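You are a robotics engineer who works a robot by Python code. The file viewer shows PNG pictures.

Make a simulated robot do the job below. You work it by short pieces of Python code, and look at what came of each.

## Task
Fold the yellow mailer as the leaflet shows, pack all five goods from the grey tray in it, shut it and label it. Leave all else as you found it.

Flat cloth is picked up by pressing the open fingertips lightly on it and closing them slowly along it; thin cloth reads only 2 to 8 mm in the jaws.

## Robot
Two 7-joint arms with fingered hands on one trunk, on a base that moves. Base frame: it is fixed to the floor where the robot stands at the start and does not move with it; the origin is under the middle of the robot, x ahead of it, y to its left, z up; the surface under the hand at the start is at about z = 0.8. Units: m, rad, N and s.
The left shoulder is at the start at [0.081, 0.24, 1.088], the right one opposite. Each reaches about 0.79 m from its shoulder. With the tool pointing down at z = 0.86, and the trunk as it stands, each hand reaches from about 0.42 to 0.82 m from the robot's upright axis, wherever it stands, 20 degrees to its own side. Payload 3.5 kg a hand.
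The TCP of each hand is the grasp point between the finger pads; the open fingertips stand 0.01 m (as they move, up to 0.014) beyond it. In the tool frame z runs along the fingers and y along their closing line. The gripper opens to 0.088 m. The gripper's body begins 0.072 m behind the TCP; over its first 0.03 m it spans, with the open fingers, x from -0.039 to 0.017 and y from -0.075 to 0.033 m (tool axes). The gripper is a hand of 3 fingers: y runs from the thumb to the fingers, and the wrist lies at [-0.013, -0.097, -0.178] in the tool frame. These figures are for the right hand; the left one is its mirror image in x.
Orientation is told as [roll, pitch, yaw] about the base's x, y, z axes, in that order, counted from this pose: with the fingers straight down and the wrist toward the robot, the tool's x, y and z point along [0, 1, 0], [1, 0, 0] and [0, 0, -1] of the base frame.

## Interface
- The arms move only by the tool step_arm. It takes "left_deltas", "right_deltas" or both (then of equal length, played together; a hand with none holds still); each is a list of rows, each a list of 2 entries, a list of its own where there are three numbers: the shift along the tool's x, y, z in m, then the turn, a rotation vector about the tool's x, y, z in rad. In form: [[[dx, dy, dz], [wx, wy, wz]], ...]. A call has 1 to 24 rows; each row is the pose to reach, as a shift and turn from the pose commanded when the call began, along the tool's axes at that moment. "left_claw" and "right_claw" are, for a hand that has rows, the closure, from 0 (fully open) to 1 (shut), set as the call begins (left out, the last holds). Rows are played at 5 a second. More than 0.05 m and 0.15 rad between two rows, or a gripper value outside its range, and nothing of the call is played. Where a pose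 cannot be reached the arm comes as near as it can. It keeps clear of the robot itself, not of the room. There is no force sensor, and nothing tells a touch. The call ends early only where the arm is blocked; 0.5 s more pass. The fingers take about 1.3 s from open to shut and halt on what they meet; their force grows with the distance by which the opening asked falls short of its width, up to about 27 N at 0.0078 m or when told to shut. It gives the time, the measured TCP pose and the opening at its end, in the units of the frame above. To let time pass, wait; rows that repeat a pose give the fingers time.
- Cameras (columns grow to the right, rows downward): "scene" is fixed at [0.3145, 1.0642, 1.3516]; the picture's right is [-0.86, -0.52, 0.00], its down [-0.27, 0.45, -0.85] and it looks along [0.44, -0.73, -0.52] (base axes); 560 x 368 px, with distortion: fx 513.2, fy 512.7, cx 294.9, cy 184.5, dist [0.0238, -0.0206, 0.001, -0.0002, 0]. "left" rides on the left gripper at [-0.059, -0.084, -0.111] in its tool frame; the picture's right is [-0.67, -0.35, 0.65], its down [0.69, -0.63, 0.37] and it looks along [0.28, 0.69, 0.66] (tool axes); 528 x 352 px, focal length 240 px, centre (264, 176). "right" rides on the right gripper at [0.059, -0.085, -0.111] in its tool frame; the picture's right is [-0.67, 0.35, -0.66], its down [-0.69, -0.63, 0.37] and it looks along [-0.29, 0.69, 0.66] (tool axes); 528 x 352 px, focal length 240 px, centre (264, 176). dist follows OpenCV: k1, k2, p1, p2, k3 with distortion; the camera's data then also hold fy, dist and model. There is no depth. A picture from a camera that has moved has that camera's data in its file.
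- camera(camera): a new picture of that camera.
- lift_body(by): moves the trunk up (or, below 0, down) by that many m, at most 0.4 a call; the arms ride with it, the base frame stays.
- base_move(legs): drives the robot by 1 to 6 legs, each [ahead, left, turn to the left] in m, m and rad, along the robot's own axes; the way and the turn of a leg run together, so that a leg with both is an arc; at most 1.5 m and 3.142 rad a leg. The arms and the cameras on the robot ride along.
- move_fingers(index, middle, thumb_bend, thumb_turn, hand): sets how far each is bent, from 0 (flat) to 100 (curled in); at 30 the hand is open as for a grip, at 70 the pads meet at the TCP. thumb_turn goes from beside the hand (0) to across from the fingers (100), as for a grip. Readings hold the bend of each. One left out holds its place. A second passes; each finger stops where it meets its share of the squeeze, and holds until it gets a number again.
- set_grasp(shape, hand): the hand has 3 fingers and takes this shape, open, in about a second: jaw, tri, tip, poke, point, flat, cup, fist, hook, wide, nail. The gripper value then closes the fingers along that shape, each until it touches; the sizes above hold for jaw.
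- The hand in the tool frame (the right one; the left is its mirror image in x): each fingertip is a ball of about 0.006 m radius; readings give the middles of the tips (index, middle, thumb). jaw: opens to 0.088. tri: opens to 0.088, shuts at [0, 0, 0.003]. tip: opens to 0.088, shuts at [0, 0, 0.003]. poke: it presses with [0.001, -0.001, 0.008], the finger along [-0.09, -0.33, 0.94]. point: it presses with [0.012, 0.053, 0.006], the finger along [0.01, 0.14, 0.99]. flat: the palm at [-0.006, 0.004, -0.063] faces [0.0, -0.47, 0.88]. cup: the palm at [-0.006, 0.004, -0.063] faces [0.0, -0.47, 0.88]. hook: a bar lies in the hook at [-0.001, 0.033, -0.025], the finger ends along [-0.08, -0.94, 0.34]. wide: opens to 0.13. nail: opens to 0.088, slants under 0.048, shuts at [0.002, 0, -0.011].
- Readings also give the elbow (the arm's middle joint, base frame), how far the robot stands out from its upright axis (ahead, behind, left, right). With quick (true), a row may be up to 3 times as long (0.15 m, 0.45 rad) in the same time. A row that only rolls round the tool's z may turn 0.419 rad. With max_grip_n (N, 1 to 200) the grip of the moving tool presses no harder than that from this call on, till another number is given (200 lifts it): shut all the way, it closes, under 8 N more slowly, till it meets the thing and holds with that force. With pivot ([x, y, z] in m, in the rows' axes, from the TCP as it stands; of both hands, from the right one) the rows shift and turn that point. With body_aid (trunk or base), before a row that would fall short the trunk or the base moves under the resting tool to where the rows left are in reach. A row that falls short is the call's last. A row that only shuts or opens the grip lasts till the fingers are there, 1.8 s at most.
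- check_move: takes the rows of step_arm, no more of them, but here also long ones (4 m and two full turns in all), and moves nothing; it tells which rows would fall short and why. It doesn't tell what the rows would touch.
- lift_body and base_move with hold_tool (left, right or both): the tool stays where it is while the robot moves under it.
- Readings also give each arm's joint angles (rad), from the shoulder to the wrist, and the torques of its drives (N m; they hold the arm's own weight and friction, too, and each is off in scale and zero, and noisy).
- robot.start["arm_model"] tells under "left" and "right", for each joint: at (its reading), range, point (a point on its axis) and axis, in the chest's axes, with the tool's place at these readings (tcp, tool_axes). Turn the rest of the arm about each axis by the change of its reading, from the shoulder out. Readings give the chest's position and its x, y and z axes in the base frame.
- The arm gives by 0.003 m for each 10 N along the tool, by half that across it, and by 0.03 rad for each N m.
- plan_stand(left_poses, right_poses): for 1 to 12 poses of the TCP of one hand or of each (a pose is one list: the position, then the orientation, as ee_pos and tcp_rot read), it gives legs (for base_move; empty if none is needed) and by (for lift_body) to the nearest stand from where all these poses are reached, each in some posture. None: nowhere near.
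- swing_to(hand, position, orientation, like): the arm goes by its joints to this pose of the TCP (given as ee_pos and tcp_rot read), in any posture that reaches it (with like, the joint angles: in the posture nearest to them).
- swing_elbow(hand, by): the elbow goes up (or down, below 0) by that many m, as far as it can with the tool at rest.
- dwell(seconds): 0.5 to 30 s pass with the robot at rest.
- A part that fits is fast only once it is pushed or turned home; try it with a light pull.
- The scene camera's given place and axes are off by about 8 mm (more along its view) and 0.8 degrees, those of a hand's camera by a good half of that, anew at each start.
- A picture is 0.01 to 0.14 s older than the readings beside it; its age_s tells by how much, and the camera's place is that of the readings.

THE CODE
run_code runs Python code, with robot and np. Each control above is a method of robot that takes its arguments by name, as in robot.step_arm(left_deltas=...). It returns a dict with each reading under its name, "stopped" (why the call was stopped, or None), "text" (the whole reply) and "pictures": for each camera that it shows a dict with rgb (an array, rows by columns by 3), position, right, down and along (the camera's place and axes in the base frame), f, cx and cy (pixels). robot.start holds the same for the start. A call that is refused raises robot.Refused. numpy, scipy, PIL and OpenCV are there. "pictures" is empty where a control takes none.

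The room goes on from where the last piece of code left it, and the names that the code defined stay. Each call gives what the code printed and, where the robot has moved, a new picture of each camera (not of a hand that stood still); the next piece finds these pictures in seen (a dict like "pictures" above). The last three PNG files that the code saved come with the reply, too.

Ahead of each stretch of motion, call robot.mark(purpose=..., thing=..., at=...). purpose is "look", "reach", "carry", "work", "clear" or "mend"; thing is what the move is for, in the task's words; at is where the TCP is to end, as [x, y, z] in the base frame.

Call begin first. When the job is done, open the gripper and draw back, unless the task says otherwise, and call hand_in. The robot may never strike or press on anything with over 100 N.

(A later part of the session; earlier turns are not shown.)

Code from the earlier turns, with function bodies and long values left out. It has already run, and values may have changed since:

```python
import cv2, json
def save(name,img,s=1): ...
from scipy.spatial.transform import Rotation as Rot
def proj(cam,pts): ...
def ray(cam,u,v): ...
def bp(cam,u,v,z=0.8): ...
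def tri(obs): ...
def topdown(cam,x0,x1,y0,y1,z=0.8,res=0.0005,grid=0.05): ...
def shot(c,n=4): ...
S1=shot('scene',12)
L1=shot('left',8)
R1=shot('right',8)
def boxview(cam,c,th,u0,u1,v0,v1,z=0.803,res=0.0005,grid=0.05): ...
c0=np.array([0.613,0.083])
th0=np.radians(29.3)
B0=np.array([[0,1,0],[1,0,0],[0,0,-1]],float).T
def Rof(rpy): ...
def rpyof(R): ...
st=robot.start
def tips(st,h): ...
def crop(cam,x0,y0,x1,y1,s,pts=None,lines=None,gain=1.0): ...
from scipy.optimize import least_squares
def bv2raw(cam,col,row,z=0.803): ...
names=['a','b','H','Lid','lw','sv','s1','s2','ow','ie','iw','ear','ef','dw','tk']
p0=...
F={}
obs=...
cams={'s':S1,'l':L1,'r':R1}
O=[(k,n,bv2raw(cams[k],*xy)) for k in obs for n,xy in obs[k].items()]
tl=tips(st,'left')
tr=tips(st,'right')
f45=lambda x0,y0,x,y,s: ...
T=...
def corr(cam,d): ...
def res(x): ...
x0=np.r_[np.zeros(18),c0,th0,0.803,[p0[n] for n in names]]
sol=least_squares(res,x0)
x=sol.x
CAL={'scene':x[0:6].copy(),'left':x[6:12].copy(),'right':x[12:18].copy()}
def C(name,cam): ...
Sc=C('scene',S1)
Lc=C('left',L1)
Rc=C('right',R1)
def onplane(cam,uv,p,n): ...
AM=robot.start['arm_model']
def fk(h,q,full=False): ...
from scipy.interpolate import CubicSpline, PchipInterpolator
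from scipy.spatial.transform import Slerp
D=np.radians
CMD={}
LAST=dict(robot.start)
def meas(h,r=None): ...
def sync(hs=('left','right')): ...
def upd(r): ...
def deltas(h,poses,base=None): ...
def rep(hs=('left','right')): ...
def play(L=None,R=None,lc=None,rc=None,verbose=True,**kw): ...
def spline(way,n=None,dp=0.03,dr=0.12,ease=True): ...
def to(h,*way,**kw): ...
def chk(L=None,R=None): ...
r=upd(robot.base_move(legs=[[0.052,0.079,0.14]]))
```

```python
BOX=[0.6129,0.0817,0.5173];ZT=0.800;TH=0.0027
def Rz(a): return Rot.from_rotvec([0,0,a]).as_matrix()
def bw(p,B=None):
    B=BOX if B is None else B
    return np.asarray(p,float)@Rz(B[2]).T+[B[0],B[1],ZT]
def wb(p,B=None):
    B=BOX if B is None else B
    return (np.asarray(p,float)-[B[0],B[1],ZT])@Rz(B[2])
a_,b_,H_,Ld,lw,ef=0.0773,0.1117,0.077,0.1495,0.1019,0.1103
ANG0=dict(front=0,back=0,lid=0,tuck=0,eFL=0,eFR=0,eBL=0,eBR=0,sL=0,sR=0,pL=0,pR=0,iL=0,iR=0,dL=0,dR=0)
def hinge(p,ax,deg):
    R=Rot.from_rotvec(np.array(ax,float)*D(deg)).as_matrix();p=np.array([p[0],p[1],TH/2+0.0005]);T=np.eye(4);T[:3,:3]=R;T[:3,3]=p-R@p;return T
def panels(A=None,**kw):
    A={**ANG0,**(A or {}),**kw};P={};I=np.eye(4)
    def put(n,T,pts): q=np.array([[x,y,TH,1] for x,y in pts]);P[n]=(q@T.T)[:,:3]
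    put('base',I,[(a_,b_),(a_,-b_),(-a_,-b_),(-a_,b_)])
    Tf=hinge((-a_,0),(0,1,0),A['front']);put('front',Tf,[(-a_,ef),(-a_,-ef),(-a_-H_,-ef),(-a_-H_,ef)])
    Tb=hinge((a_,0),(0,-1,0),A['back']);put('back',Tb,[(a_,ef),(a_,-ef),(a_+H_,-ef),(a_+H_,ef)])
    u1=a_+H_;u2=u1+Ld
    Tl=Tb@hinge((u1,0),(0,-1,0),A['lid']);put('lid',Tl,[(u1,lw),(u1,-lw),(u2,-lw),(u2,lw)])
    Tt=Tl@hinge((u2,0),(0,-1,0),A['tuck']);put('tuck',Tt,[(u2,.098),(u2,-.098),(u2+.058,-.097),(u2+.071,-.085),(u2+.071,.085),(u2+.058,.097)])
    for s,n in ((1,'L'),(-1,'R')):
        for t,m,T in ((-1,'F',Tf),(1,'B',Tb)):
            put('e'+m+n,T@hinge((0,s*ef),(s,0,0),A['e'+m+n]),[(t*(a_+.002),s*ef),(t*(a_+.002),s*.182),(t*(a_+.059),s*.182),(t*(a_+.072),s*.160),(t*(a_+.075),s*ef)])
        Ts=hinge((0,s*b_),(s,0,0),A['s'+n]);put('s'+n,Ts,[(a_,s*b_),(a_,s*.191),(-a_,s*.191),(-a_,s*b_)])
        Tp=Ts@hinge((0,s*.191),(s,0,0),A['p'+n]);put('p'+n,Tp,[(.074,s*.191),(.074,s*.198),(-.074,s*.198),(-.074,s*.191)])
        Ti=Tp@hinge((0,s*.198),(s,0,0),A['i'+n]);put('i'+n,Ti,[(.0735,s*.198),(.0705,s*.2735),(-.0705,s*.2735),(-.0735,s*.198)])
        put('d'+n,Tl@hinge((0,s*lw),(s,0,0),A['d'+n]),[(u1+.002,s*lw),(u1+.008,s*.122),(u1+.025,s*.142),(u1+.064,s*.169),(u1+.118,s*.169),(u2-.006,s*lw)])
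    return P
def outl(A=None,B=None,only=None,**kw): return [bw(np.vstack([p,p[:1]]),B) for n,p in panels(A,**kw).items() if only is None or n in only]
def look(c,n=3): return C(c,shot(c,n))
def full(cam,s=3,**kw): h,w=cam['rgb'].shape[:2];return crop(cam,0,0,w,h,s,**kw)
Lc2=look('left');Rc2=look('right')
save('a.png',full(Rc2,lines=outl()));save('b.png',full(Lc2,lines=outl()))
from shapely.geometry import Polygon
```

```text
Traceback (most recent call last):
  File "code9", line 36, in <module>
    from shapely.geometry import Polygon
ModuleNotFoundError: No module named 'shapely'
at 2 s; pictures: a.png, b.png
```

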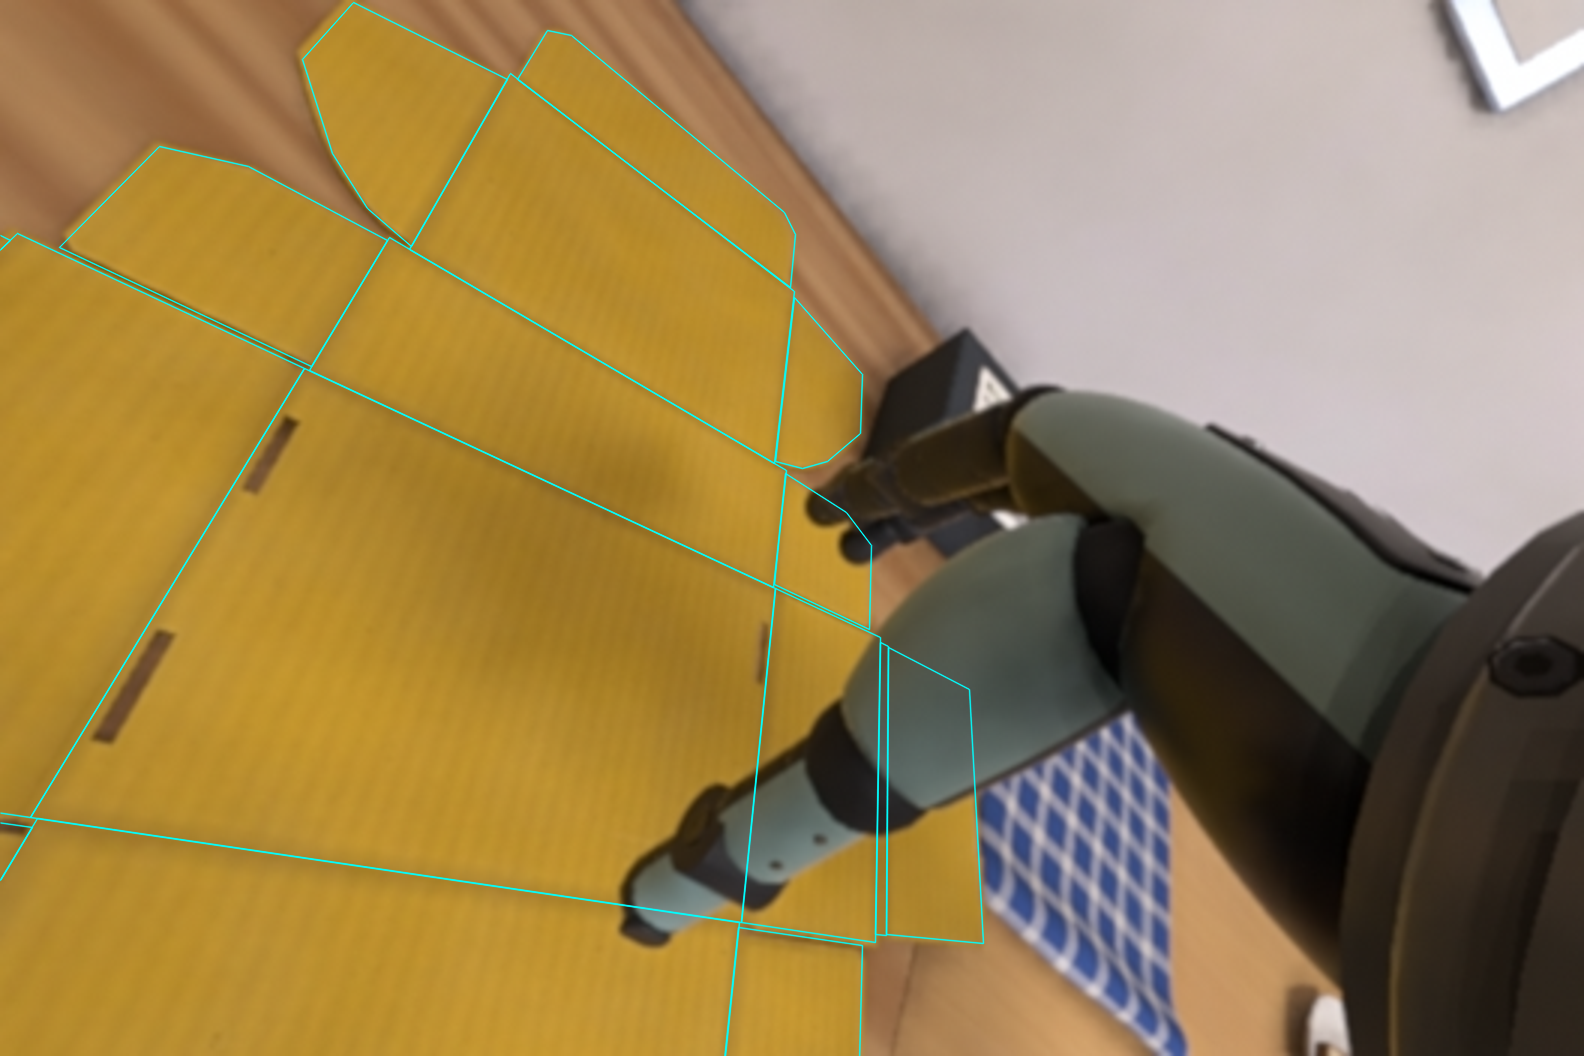

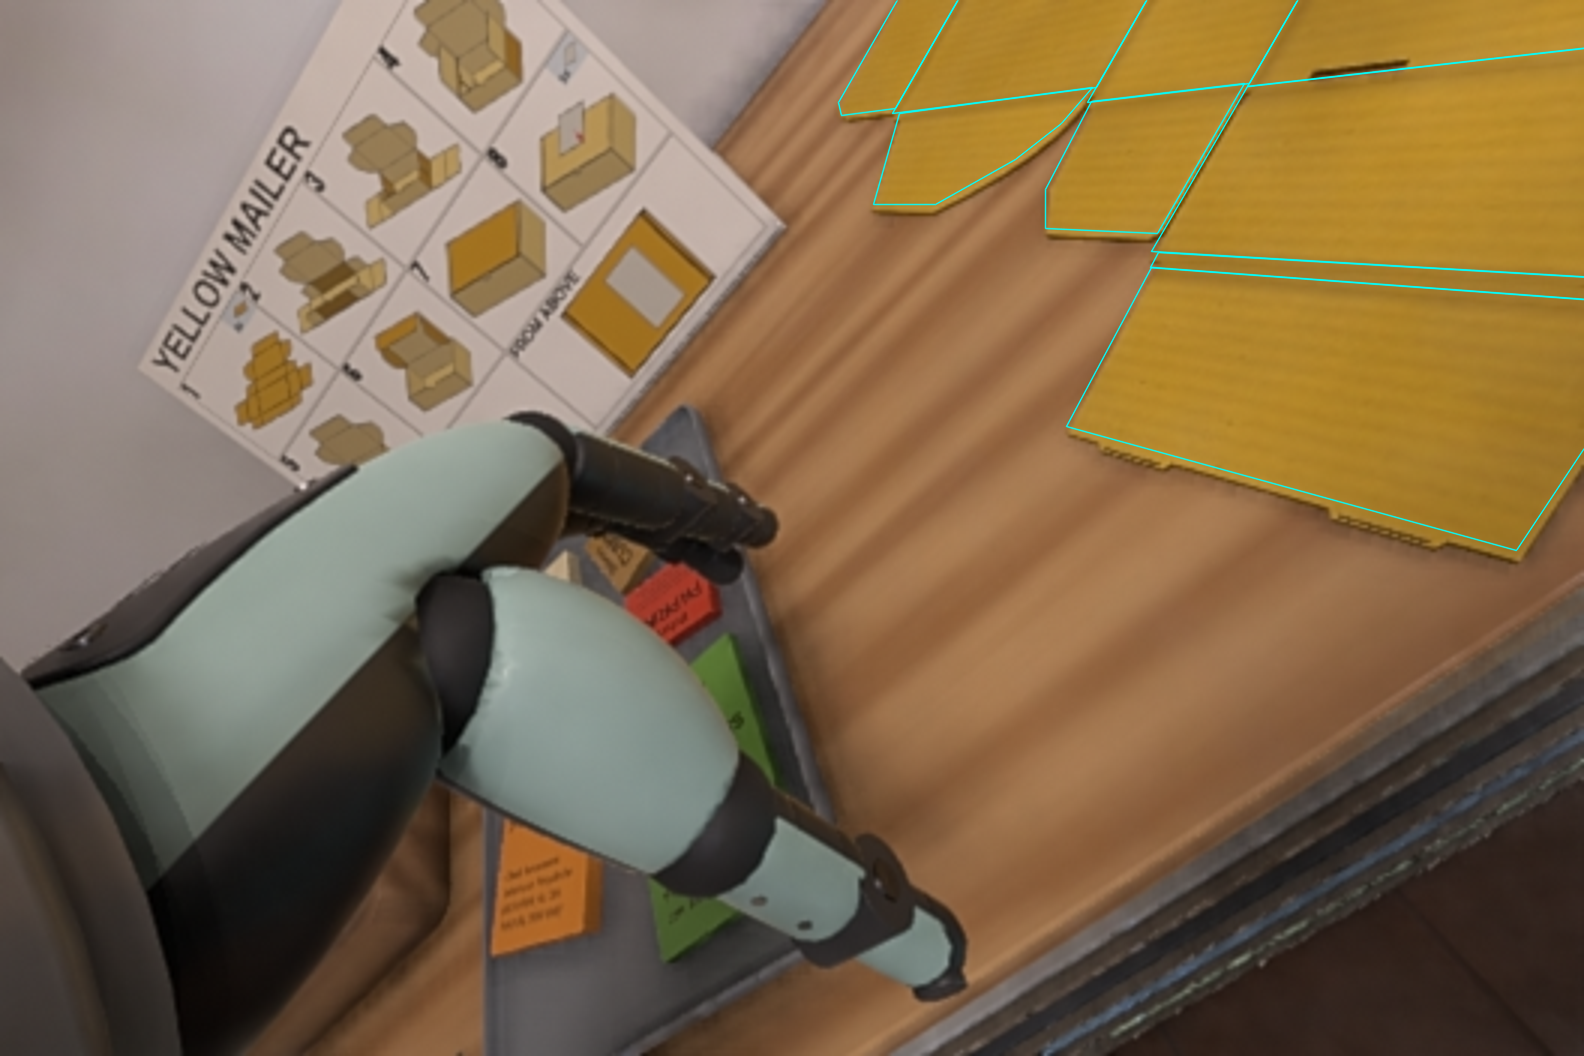

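```python
def ori(yaw=0,pitch=0,roll=0,B=None):
    # yaw about vertical (box frame, deg); pitch>0 tips the fingers toward tool +y; roll>0 tips the fingers toward tool +x
    B=BOX if B is None else B
    return Rz(B[2]+D(yaw))@Rot.from_rotvec([0,-D(pitch),0]).as_matrix()@Rot.from_rotvec([D(roll),0,0]).as_matrix()@B0
def pose(p,yaw=0,pitch=0,roll=0,tip=(0,0,0),B=None):
    R=ori(yaw,pitch,roll,B);return (bw(p,B)-R@np.array(tip,float),R)
Bs=list(BOX);Bway=np.array([Bs,[0.592,0.112,D(26)],[0.56,0.142,D(16)],[0.532,0.15,D(8)]])
fB=PchipInterpolator([0,.3,.65,1],Bway)
stand=np.array([[0.8596,0.0289],[0.8886,-0.0856],[0.9891,-0.0602],[0.963,0.0528]],np.float32)
for s in np.linspace(0,1,11):
    pts=np.vstack([np.linspace(l[i],l[i+1],15) for l in outl(B=fB(s)) for i in range(len(l)-1)])
    print(round(s,1),round(-max(cv2.pointPolygonTest(stand,(float(p[0]),float(p[1])),True) for p in pts),3),end='; ')
hl=lambda w,B=None:pose((0,0.11,w),-85,-1,B=B)
hr=lambda w,B=None:pose((0,-0.10,w),25,-1,B=B)
L=to('left',pose((0,0.14,0.06),-75),hl(0.016));R=to('right',pose((0,-0.095,0.05),20),hr(0.016),n=len(L))
print(len(L))
chk(L+[hl(0.009,fB(s)) for s in (0,.3,.6,1)],R+[hr(0.009,fB(s)) for s in (0,.3,.6,1)])
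```

```text
0.0 0.008; 0.1 0.016; 0.2 0.022; 0.3 0.026; 0.4 0.027; 0.5 0.028; 0.6 0.025; 0.7 0.019; 0.8 0.015; 0.9 0.022; 1.0 0.032; 13
right hand would fall short: row 11, 12, 13, 14 (row 11: joint 7 at its end (1 is at the shoulder); short by 0.008 m and 0.035 rad; another posture of the arm reaches the last pose; with body_aid the robot looks for a place from which the rows are in reach)
left fingertips at the last pose, as now bent (base frame): [[0.521, 0.21, 0.807], [0.535, 0.212, 0.806], [0.504, 0.307, 0.81]]
right fingertips at the last pose, as now bent (base frame): [[0.583, 0.081, 0.807], [0.592, 0.07, 0.806], [0.503, 0.023, 0.81]]
at 2 s; pictures: scene
```

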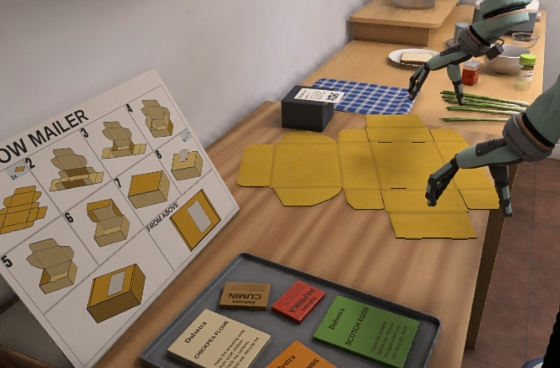

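```python
def chest(r=None):
    r=r or LAST;return np.array(r['chest position']),np.array(r['chest axes']).T
def ik(h,P,q0,ch=None,it=60,center=0.02):
    cp,cR=ch or chest();pt=cR.T@(P[0]-cp);Rt=cR.T@P[1];rg=np.array(AM[h]['range']);q=np.array(q0,float);mid=rg.mean(1);w=(rg[:,1]-rg[:,0])/2
    for i in range(it):
        p,R,ax,pts=fk(h,q,True)
        e=np.r_[pt-p,0.2*cv2.Rodrigues(Rt@R.T)[0].ravel()]
        J=np.vstack([np.cross(ax,p-pts).T,0.2*ax.T])
        Ji=J.T@np.linalg.inv(J@J.T+1e-4*np.eye(6))
        g=-((q-mid)/w)**7*center*10 if i<it-8 else np.zeros(7)
        dq=Ji@e+(np.eye(7)-Ji@J)@g
        dq*=min(1,0.3/(np.abs(dq).max()+1e-9));q=np.clip(q+dq,rg[:,0],rg[:,1])
    p,R,ax,pts=fk(h,q,True)
    return q,np.linalg.norm(pt-p)+0.2*np.linalg.norm(cv2.Rodrigues(Rt@R.T)[0]),np.min(np.minimum(q-rg[:,0],rg[:,1]-q)),cR@pts[3]+cp
def allik(h,P,n=10,ch=None):
    rng=np.random.default_rng(0);rg=np.array(AM[h]['range']);out={}
    for i in range(n):
        q0=np.array(LAST[h+'_joint angles']);
        if i: q0=q0+rng.normal(0,.5,7);q0[4:]=rng.uniform(-2.5,2.5,3)
        q,e,m,el=ik(h,P,np.clip(q0,rg[:,0],rg[:,1]),ch)
        k=(int(np.sign(q[5])),int(np.sign(q[6])),int(np.sign(q[4])))
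        if e<0.002 and (k not in out or m>out[k][1]): out[k]=(q,m,el)
    return out
Bt=[0.532,0.15,D(8)]
for name,P in [('side end y90 p20',pose((0,-0.275,0.01),90,20,B=Bt)),('side y90 p0',pose((0,-0.11,0.05),90,0,B=Bt)),('side y70',pose((0,-0.11,0.05),70,0,B=Bt)),('front y0 p45',pose((-0.15,0,0.0),0,45,B=Bt)),('front y45 p30',pose((-0.15,0,0.0),45,30,B=Bt)),('back y60 p20',pose((0.13,-0.17,0.01),60,20,B=Bt)),('back y0',pose((0.15,-0.14,0.01),0,0,B=Bt)),('side y-90',pose((0,-0.11,0.05),-90,0,B=Bt))]:
    print(name)
    for k,(q,m,el) in allik('right',P).items(): print('   ',k,np.round(q,2),round(m,2),np.round(el,2))
```

```text
side end y90 p20
    (-1, -1, -1) [ 1.74  1.25 -2.27  1.44 -2.61 -1.17 -1.93] 0.25 [ 0.41 -0.32  1.15]
    (1, 1, -1) [ 1.05  1.32 -1.19  1.45 -0.84  1.25  1.06] 1.06 [ 0.36 -0.37  1.06]
    (-1, -1, 1) [ 0.6   0.87 -0.15  1.43  2.45 -1.84 -0.77] 0.41 [ 0.32 -0.33  0.92]
side y90 p0
    (1, 1, -1) [ 1.56  1.1  -1.49  1.77 -1.33  0.9   2.08] 0.74 [ 0.43 -0.29  1.11]
    (-1, -1, 1) [ 1.33  1.06 -1.18  1.77  2.16 -1.11 -0.43] 0.71 [ 0.43 -0.3   1.06]
side y70
    (1, 1, -1) [ 2.12  1.   -2.28  1.91 -0.67  0.21  2.29] 0.29 [ 0.43 -0.24  1.22]
    (-1, -1, 1) [ 1.72  1.15 -1.73  1.93  1.9  -0.58 -0.07] 0.59 [ 0.43 -0.29  1.15]
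    (-1, 1, 1) [ 1.41  1.14 -1.32  1.93  1.81 -0.85  0.04] 0.59 [ 0.42 -0.31  1.09]
front y0 p45
    (-1, 1, -1) [ 0.38  0.29 -1.38  2.15 -0.57 -1.97  1.9 ] 0.37 [ 0.22 -0.19  0.8 ]
    (1, -1, 1) [ 0.14  0.22 -1.22  2.14  1.34  1.6  -2.44] 0.37 [ 0.15 -0.19  0.79]
front y45 p30
    (-1, 1, -1) [ 0.7   0.81 -1.3   2.44 -0.01 -1.16  1.44] 0.07 [ 0.33 -0.3   0.89]
    (1, -1, 1) [ 1.33  0.79 -1.91  2.44  2.24  1.47 -1.82] 0.07 [ 0.44 -0.24  1.01]
    (-1, 1, 1) [ 0.17  0.5  -0.8   2.42  0.26 -1.02  0.61] 0.09 [ 0.18 -0.27  0.81]
back y60 p20
    (-1, -1, -1) [ 1.76  0.98 -2.18  1.36 -2.32 -0.54 -2.01] 0.39 [ 0.45 -0.25  1.13]
    (1, 1, -1) [ 1.48  1.06 -1.68  1.37 -0.27  0.46  1.48] 0.89 [ 0.43 -0.29  1.08]
    (1, 1, 1) [ 1.59  1.05 -1.87  1.36  0.07  0.46  1.23] 0.69 [ 0.44 -0.28  1.1 ]
    (-1, -1, 1) [ 0.96  0.9  -0.74  1.35  2.06 -0.86 -0.65] 0.8 [ 0.4  -0.3   0.97]
back y0
    (1, -1, -1) [ 1.81  0.8  -1.93  1.49 -2.35  0.87 -1.89] 0.51 [ 0.47 -0.2   1.14]
    (-1, 1, 1) [ 1.14  0.67 -0.84  1.48  1.04 -1.51  1.36] 1.03 [ 0.43 -0.22  0.97]
side y-90
    (1, -1, -1) [ 2.03  0.53 -1.95  1.61 -2.03  1.95 -0.85] 0.62 [ 0.46 -0.1   1.18]
    (-1, 1, 1) [ 2.43  0.18 -2.56  1.59  2.7  -1.27  3.  ] 0.0 [0.4  0.01 1.25]
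    (-1, -1, 1) [ 1.84  0.58 -1.7   1.61  2.39 -2.26 -2.52] 0.47 [ 0.47 -0.13  1.14]
at 2 s; pictures: none, as the robot has not moved
```

```python
def follow(h,poses,q0=None,ch=None):
    q=np.array(LAST[h+'_joint angles'] if q0 is None else q0);out=[]
    for P in poses:
        q,e,m,el=ik(h,P,q,ch,it=25);out.append((q,e,m,el))
    return out
def show(o,k=3):
    for i,(q,e,m,el) in enumerate(o):
        if i%k==0 or i==len(o)-1 or e>0.002: print('  ',i,np.round(q,2),'e%.3f m%.2f'%(e,m),np.round(el,2))
show(follow('left',L+[hl(0.009,fB(s)) for s in (0,.3,.6,1)]))
for h,P in (('left',pose((0,0.12,0.09),-85,1)),('right',pose((0,-0.10,0.09),25,1)),('left',pose((0,0.275,0.01),-90,20,B=Bt)),('left',pose((0,0.11,0.05),-90,0,B=Bt)),('left',pose((0.05,0.55,0.03),0,0,B=Bt))):
    print(h)
    for k,(q,m,el) in allik(h,P).items(): print('   ',k,np.round(q,2),round(m,2),np.round(el,2))
```

```text
0 [ 0.66  1.4  -0.21  2.47  1.66 -1.79  1.59] e0.000 m0.05 [0.16 0.62 1.06]
   3 [ 0.95  1.2  -0.53  2.36  1.58 -1.76  1.44] e0.000 m0.16 [0.23 0.59 1.03]
   6 [ 1.05  0.98 -0.69  2.17  1.48 -1.62  1.12] e0.000 m0.34 [0.28 0.55 1.  ]
   9 [ 1.09  0.81 -0.78  1.95  1.46 -1.45  0.73] e0.000 m0.56 [0.31 0.51 0.98]
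   12 [ 1.09  0.66 -0.85  1.71  1.48 -1.33  0.35] e0.000 m0.80 [0.33 0.48 0.95]
   15 [ 0.99  0.83 -0.79  1.76  1.74 -1.32 -0.03] e0.000 m0.75 [0.29 0.52 0.96]
   16 [ 0.98  0.87 -0.77  1.76  1.89 -1.39 -0.23] e0.000 m0.76 [0.29 0.53 0.96]
left
    (-1, 1, 1) [ 1.01  0.5  -0.47  1.81  1.59 -1.8   0.46] 0.7 [0.32 0.45 0.92]
    (1, 1, -1) [ 1.18  0.74 -0.78  1.82 -2.33  1.43  2.77] 0.23 [0.34 0.49 0.99]
    (1, 1, 1) [ 0.89 -0.17  0.11  1.8   2.48  2.57  1.46] 0.23 [0.3  0.27 0.87]
right
    (1, 1, -1) [ 2.17  1.01 -2.34  1.62 -0.58  0.3   2.45] 0.23 [ 0.43 -0.24  1.23]
    (-1, 1, 1) [ 1.44  1.13 -1.22  1.63  1.82 -0.94  0.23] 0.89 [ 0.42 -0.31  1.1 ]
left
    (-1, -1, 1) [ 0.58  0.79 -0.04  1.43  2.42 -1.97 -0.69] 0.44 [0.2  0.54 0.9 ]
    (1, 1, -1) [ 0.6   0.92 -0.21  1.43 -1.77  1.79  1.22] 1.08 [0.2  0.56 0.93]
left
    (-1, -1, 1) [ 0.94  0.76 -0.54  1.76  2.   -1.7  -0.17] 0.76 [0.29 0.51 0.95]
    (1, 1, -1) [ 1.38  1.08 -1.25  1.77 -1.52  1.05  2.1 ] 0.74 [0.31 0.55 1.07]
    (1, -1, 1) [ 2.19 -0.4   2.43  1.76  1.22  2.1  -0.08] 0.0 [0.35 0.15 1.13]
    (1, 1, 1) [0.8  0.12 0.09 1.75 2.73 2.84 0.92] 0.03 [0.29 0.36 0.85]
left
    (-1, 1, 1) [ 0.43  1.05  0.2   1.36  1.47 -1.41  0.23] 1.15 [0.15 0.59 0.95]
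    (1, 1, 1) [1.27 0.31 1.57 1.39 2.11 1.97 1.22] 0.71 [0.36 0.42 0.96]
at 2 s; pictures: none, as the robot has not moved
```

```python
def swing(h,P,like):
    r=upd(robot.swing_to(hand=h,position=[float(a) for a in P[0]],orientation=[float(a) for a in rpyof(P[1])],like=[float(a) for a in like]))
    CMD[h]=P;print(r['stopped'],LAST[h+'_joint angles']);rep([h]);return r
hl=lambda w,B=None:pose((0,0.11,w),-85,1,B=B)
hr=lambda w,B=None:pose((0,-0.10,w),25,1,B=B)
robot.mark(purpose='reach',thing='yellow mailer',at=list(hr(0.009)[0]))
swing('right',hr(0.11),[1.44,1.13,-1.22,1.63,1.82,-0.94,0.23])
L=to('left',pose((0,0.14,0.06),-75),hl(0.015));R=to('right',hr(0.015),n=len(L))
r=chk(L+[hl(0.009,fB(s)) for s in (0,.3,.6,1)],R+[hr(0.009,fB(s)) for s in (0,.3,.6,1)])
print({k:v for k,v in r.items() if k!='text'})
if 'short' not in r['text'].split('\n')[0] or 'no row' in r['text']:
    play(L,R)
```

```text
None [1.463, 1.157, -1.187, 1.648, 1.855, -0.995, 0.255]
  right p [ 0.663  -0.0041  0.9096] err mm [ 0.6  1.1 -0.4] rot [ 0.    -0.     0.001] gap 0.0879 bend [30.0, 30.0, 30.0, 97.0] tq [8.29, 4.25, 5.12, 0.9, 0.21, 0.32, -0.08]
every row is in reach
left fingertips at the last pose, as now bent (base frame): [[0.521, 0.209, 0.809], [0.535, 0.212, 0.808], [0.504, 0.307, 0.808]]
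right fingertips at the last pose, as now bent (base frame): [[0.584, 0.082, 0.808], [0.593, 0.071, 0.807], [0.504, 0.024, 0.807]]
{'stopped': None, 'every row is in reach': '', 'left fingertips at the last pose, as now bent (base frame)': [[0.521, 0.209, 0.809], [0.535, 0.212, 0.808], [0.504, 0.307, 0.808]], 'right fingertips at the last pose, as now bent (base frame)': [[0.584, 0.082, 0.808], [0.593, 0.071, 0.807], [0.504, 0.024, 0.807]], 'pictures': {}}
  left p [0.5564 0.1759 0.8157] err mm [-2.1 -1.4  0.7] rot [-0.001 -0.006  0.   ] gap 0.0878 bend [30.0, 30.0, 30.0, 97.0] tq [11.7, 3.06, 5.4, 2.89, 0.12, 0.29, 0.12]
  right p [ 0.6626 -0.0065  0.8145] err mm [ 0.2 -1.3 -0.5] rot [0.002 0.001 0.001] gap 0.0879 bend [30.0, 30.0, 30.0, 97.0] tq [8.38, 4.7, 4.93, 1.64, 0.19, 0.31, -0.09]
at 10 s; pictures: scene, right, left
```

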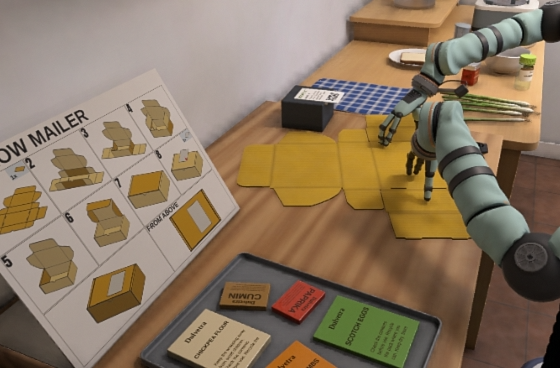

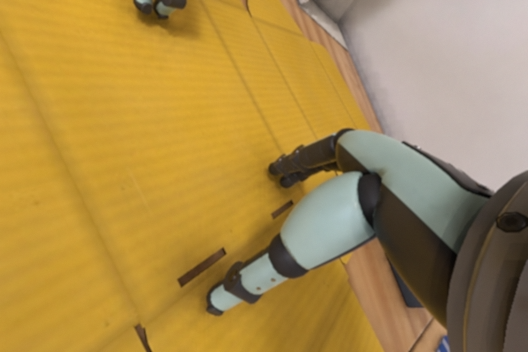

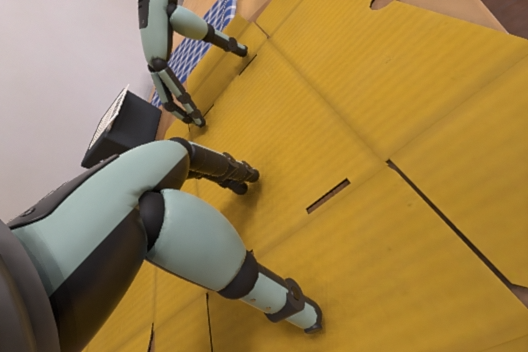

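```python
Lh=look('left');Rh=look('right')
CMD['left']=(CMD['left'][0]+np.array([-0.0015,-0.001,0.0004]),CMD['left'][1])
play([hl(0.011),hl(0.008)],[hr(0.011),hr(0.008)])
for h in('left','right'):print(LAST[h+'_fingertips'],tips(LAST,h))
save('a.png',full(Rh,lines=outl()));save('b.png',full(Lh,lines=outl()))
```

```text
left p [0.5583 0.1773 0.8109] err mm [-0.2 -0.   2.9] rot [-0.003 -0.005  0.   ] gap 0.0878 bend [30.0, 30.0, 30.0, 97.0] tq [9.51, 2.38, 4.06, 1.99, 0.15, -0.01, 0.11]
  right p [ 0.6621 -0.0064  0.8119] err mm [-0.3 -1.2  3.9] rot [ 0.007 -0.005 -0.003] gap 0.0873 bend [30.0, 30.0, 30.0, 97.0] tq [5.75, 2.99, 2.83, 1.21, 0.21, 0.04, -0.12]
[[-0.0053, 0.0488, 0.0025], [0.0102, 0.0499, 0.0038], [-0.0008, -0.0502, 0.0011]] [[0.5817 0.1341 0.8095]
 [0.5951 0.142  0.8083]
 [0.5291 0.2181 0.8086]]
[[0.005, 0.0491, 0.002], [-0.0089, 0.0502, 0.0037], [0.0004, -0.051, 0.0011]] [[ 0.6866  0.0365  0.8112]
 [ 0.6986  0.0294  0.8095]
 [ 0.6322 -0.0476  0.8095]]
at 11 s; pictures: scene, right, left, a.png, b.png
```

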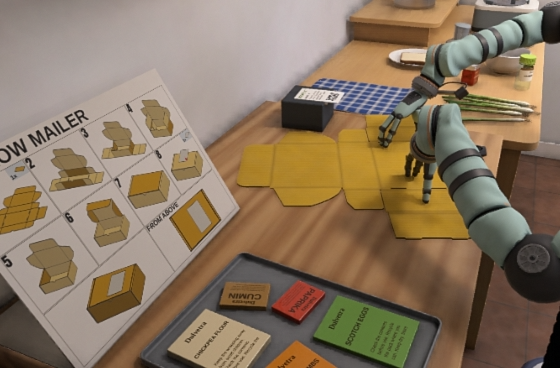

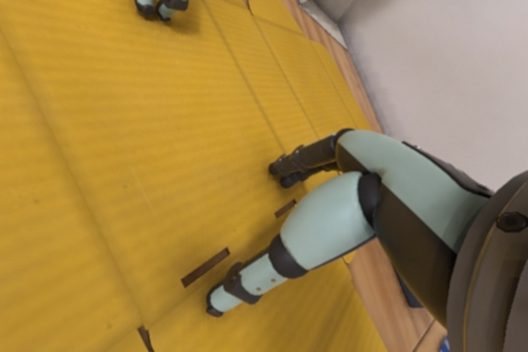

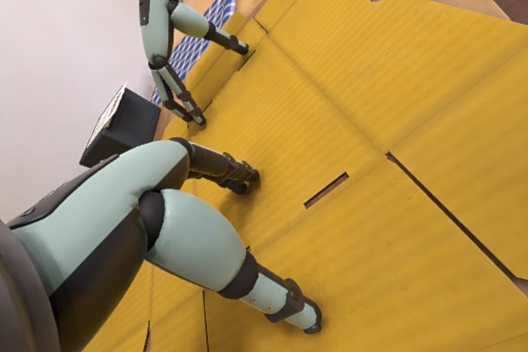

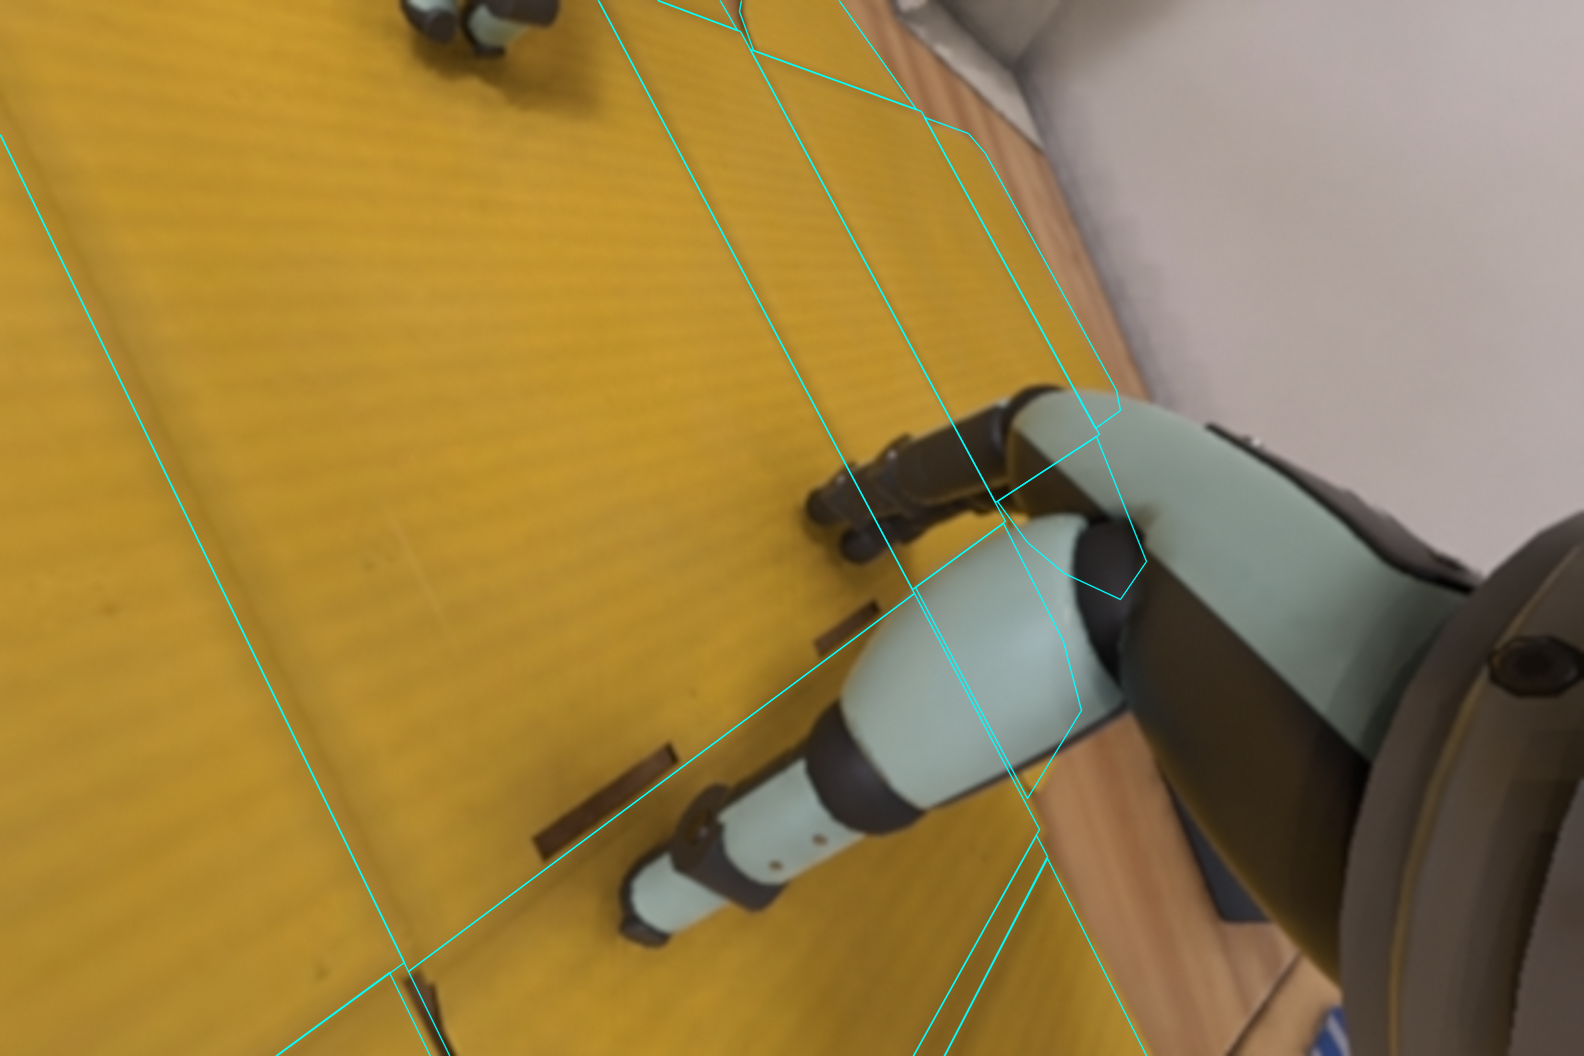

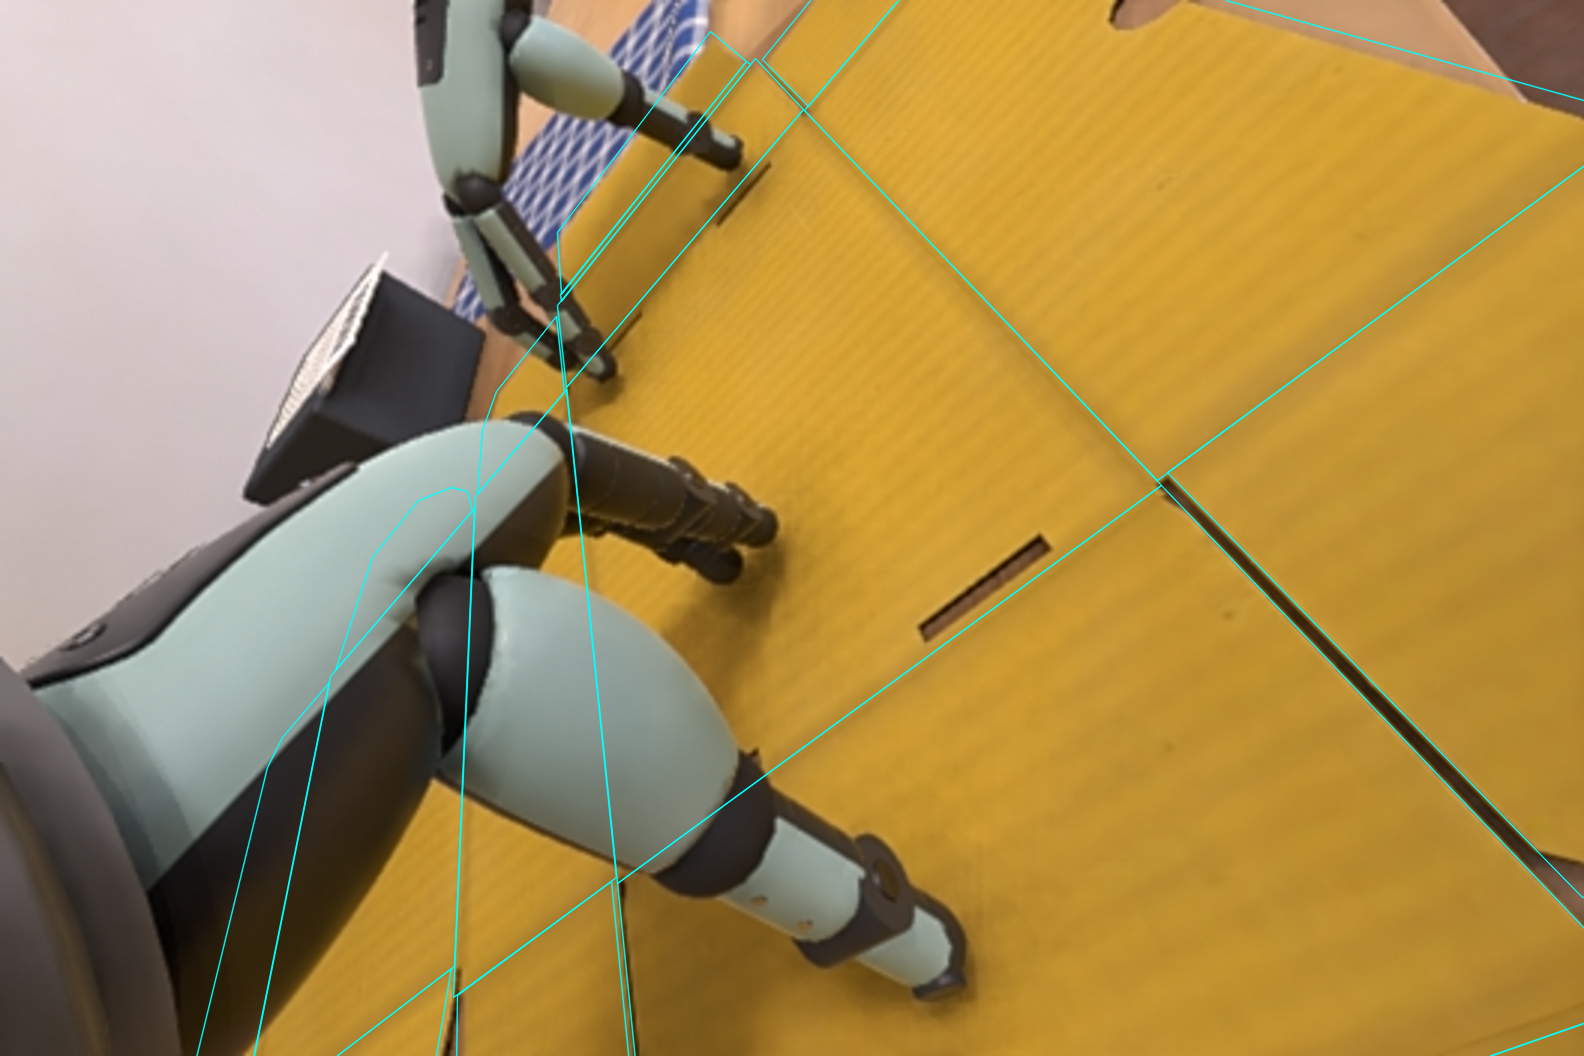

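```python
ss=np.linspace(0,1,15)[1:];ss=0.6*ss+0.4*(3*ss**2-2*ss**3)
robot.mark(purpose='work',thing='yellow mailer',at=list(hl(0.009,fB(1))[0]))
play([hl(0.0088,fB(s)) for s in ss],[hr(0.0092,fB(s)) for s in ss])
BOX=list(fB(1))
Sx=look('scene');Lx=look('left');Rx=look('right')
save('a.png',crop(Sx,230,80,560,300,4.5,lines=outl()));save('b.png',full(Lx,lines=outl()));save('c.png',full(Rx,lines=outl()))
```

```text
left p [0.5177 0.2613 0.8123] err mm [1.  2.4 3.5] rot [-0.005 -0.007 -0.002] gap 0.0871 bend [30.0, 30.0, 31.0, 98.0] tq [9.49, 5.34, 3.88, 1.82, 0.21, -0.29, 0.09]
  right p [0.5452 0.0502 0.8104] err mm [-0.7 -0.8  1.2] rot [ 0.002 -0.004 -0.005] gap 0.0881 bend [30.0, 29.0, 30.0, 97.0] tq [5.57, 2.94, 2.74, 2.18, 0.46, 0.14, -0.13]
at 14 s; pictures: scene, right, left, a.png, b.png, c.png
```

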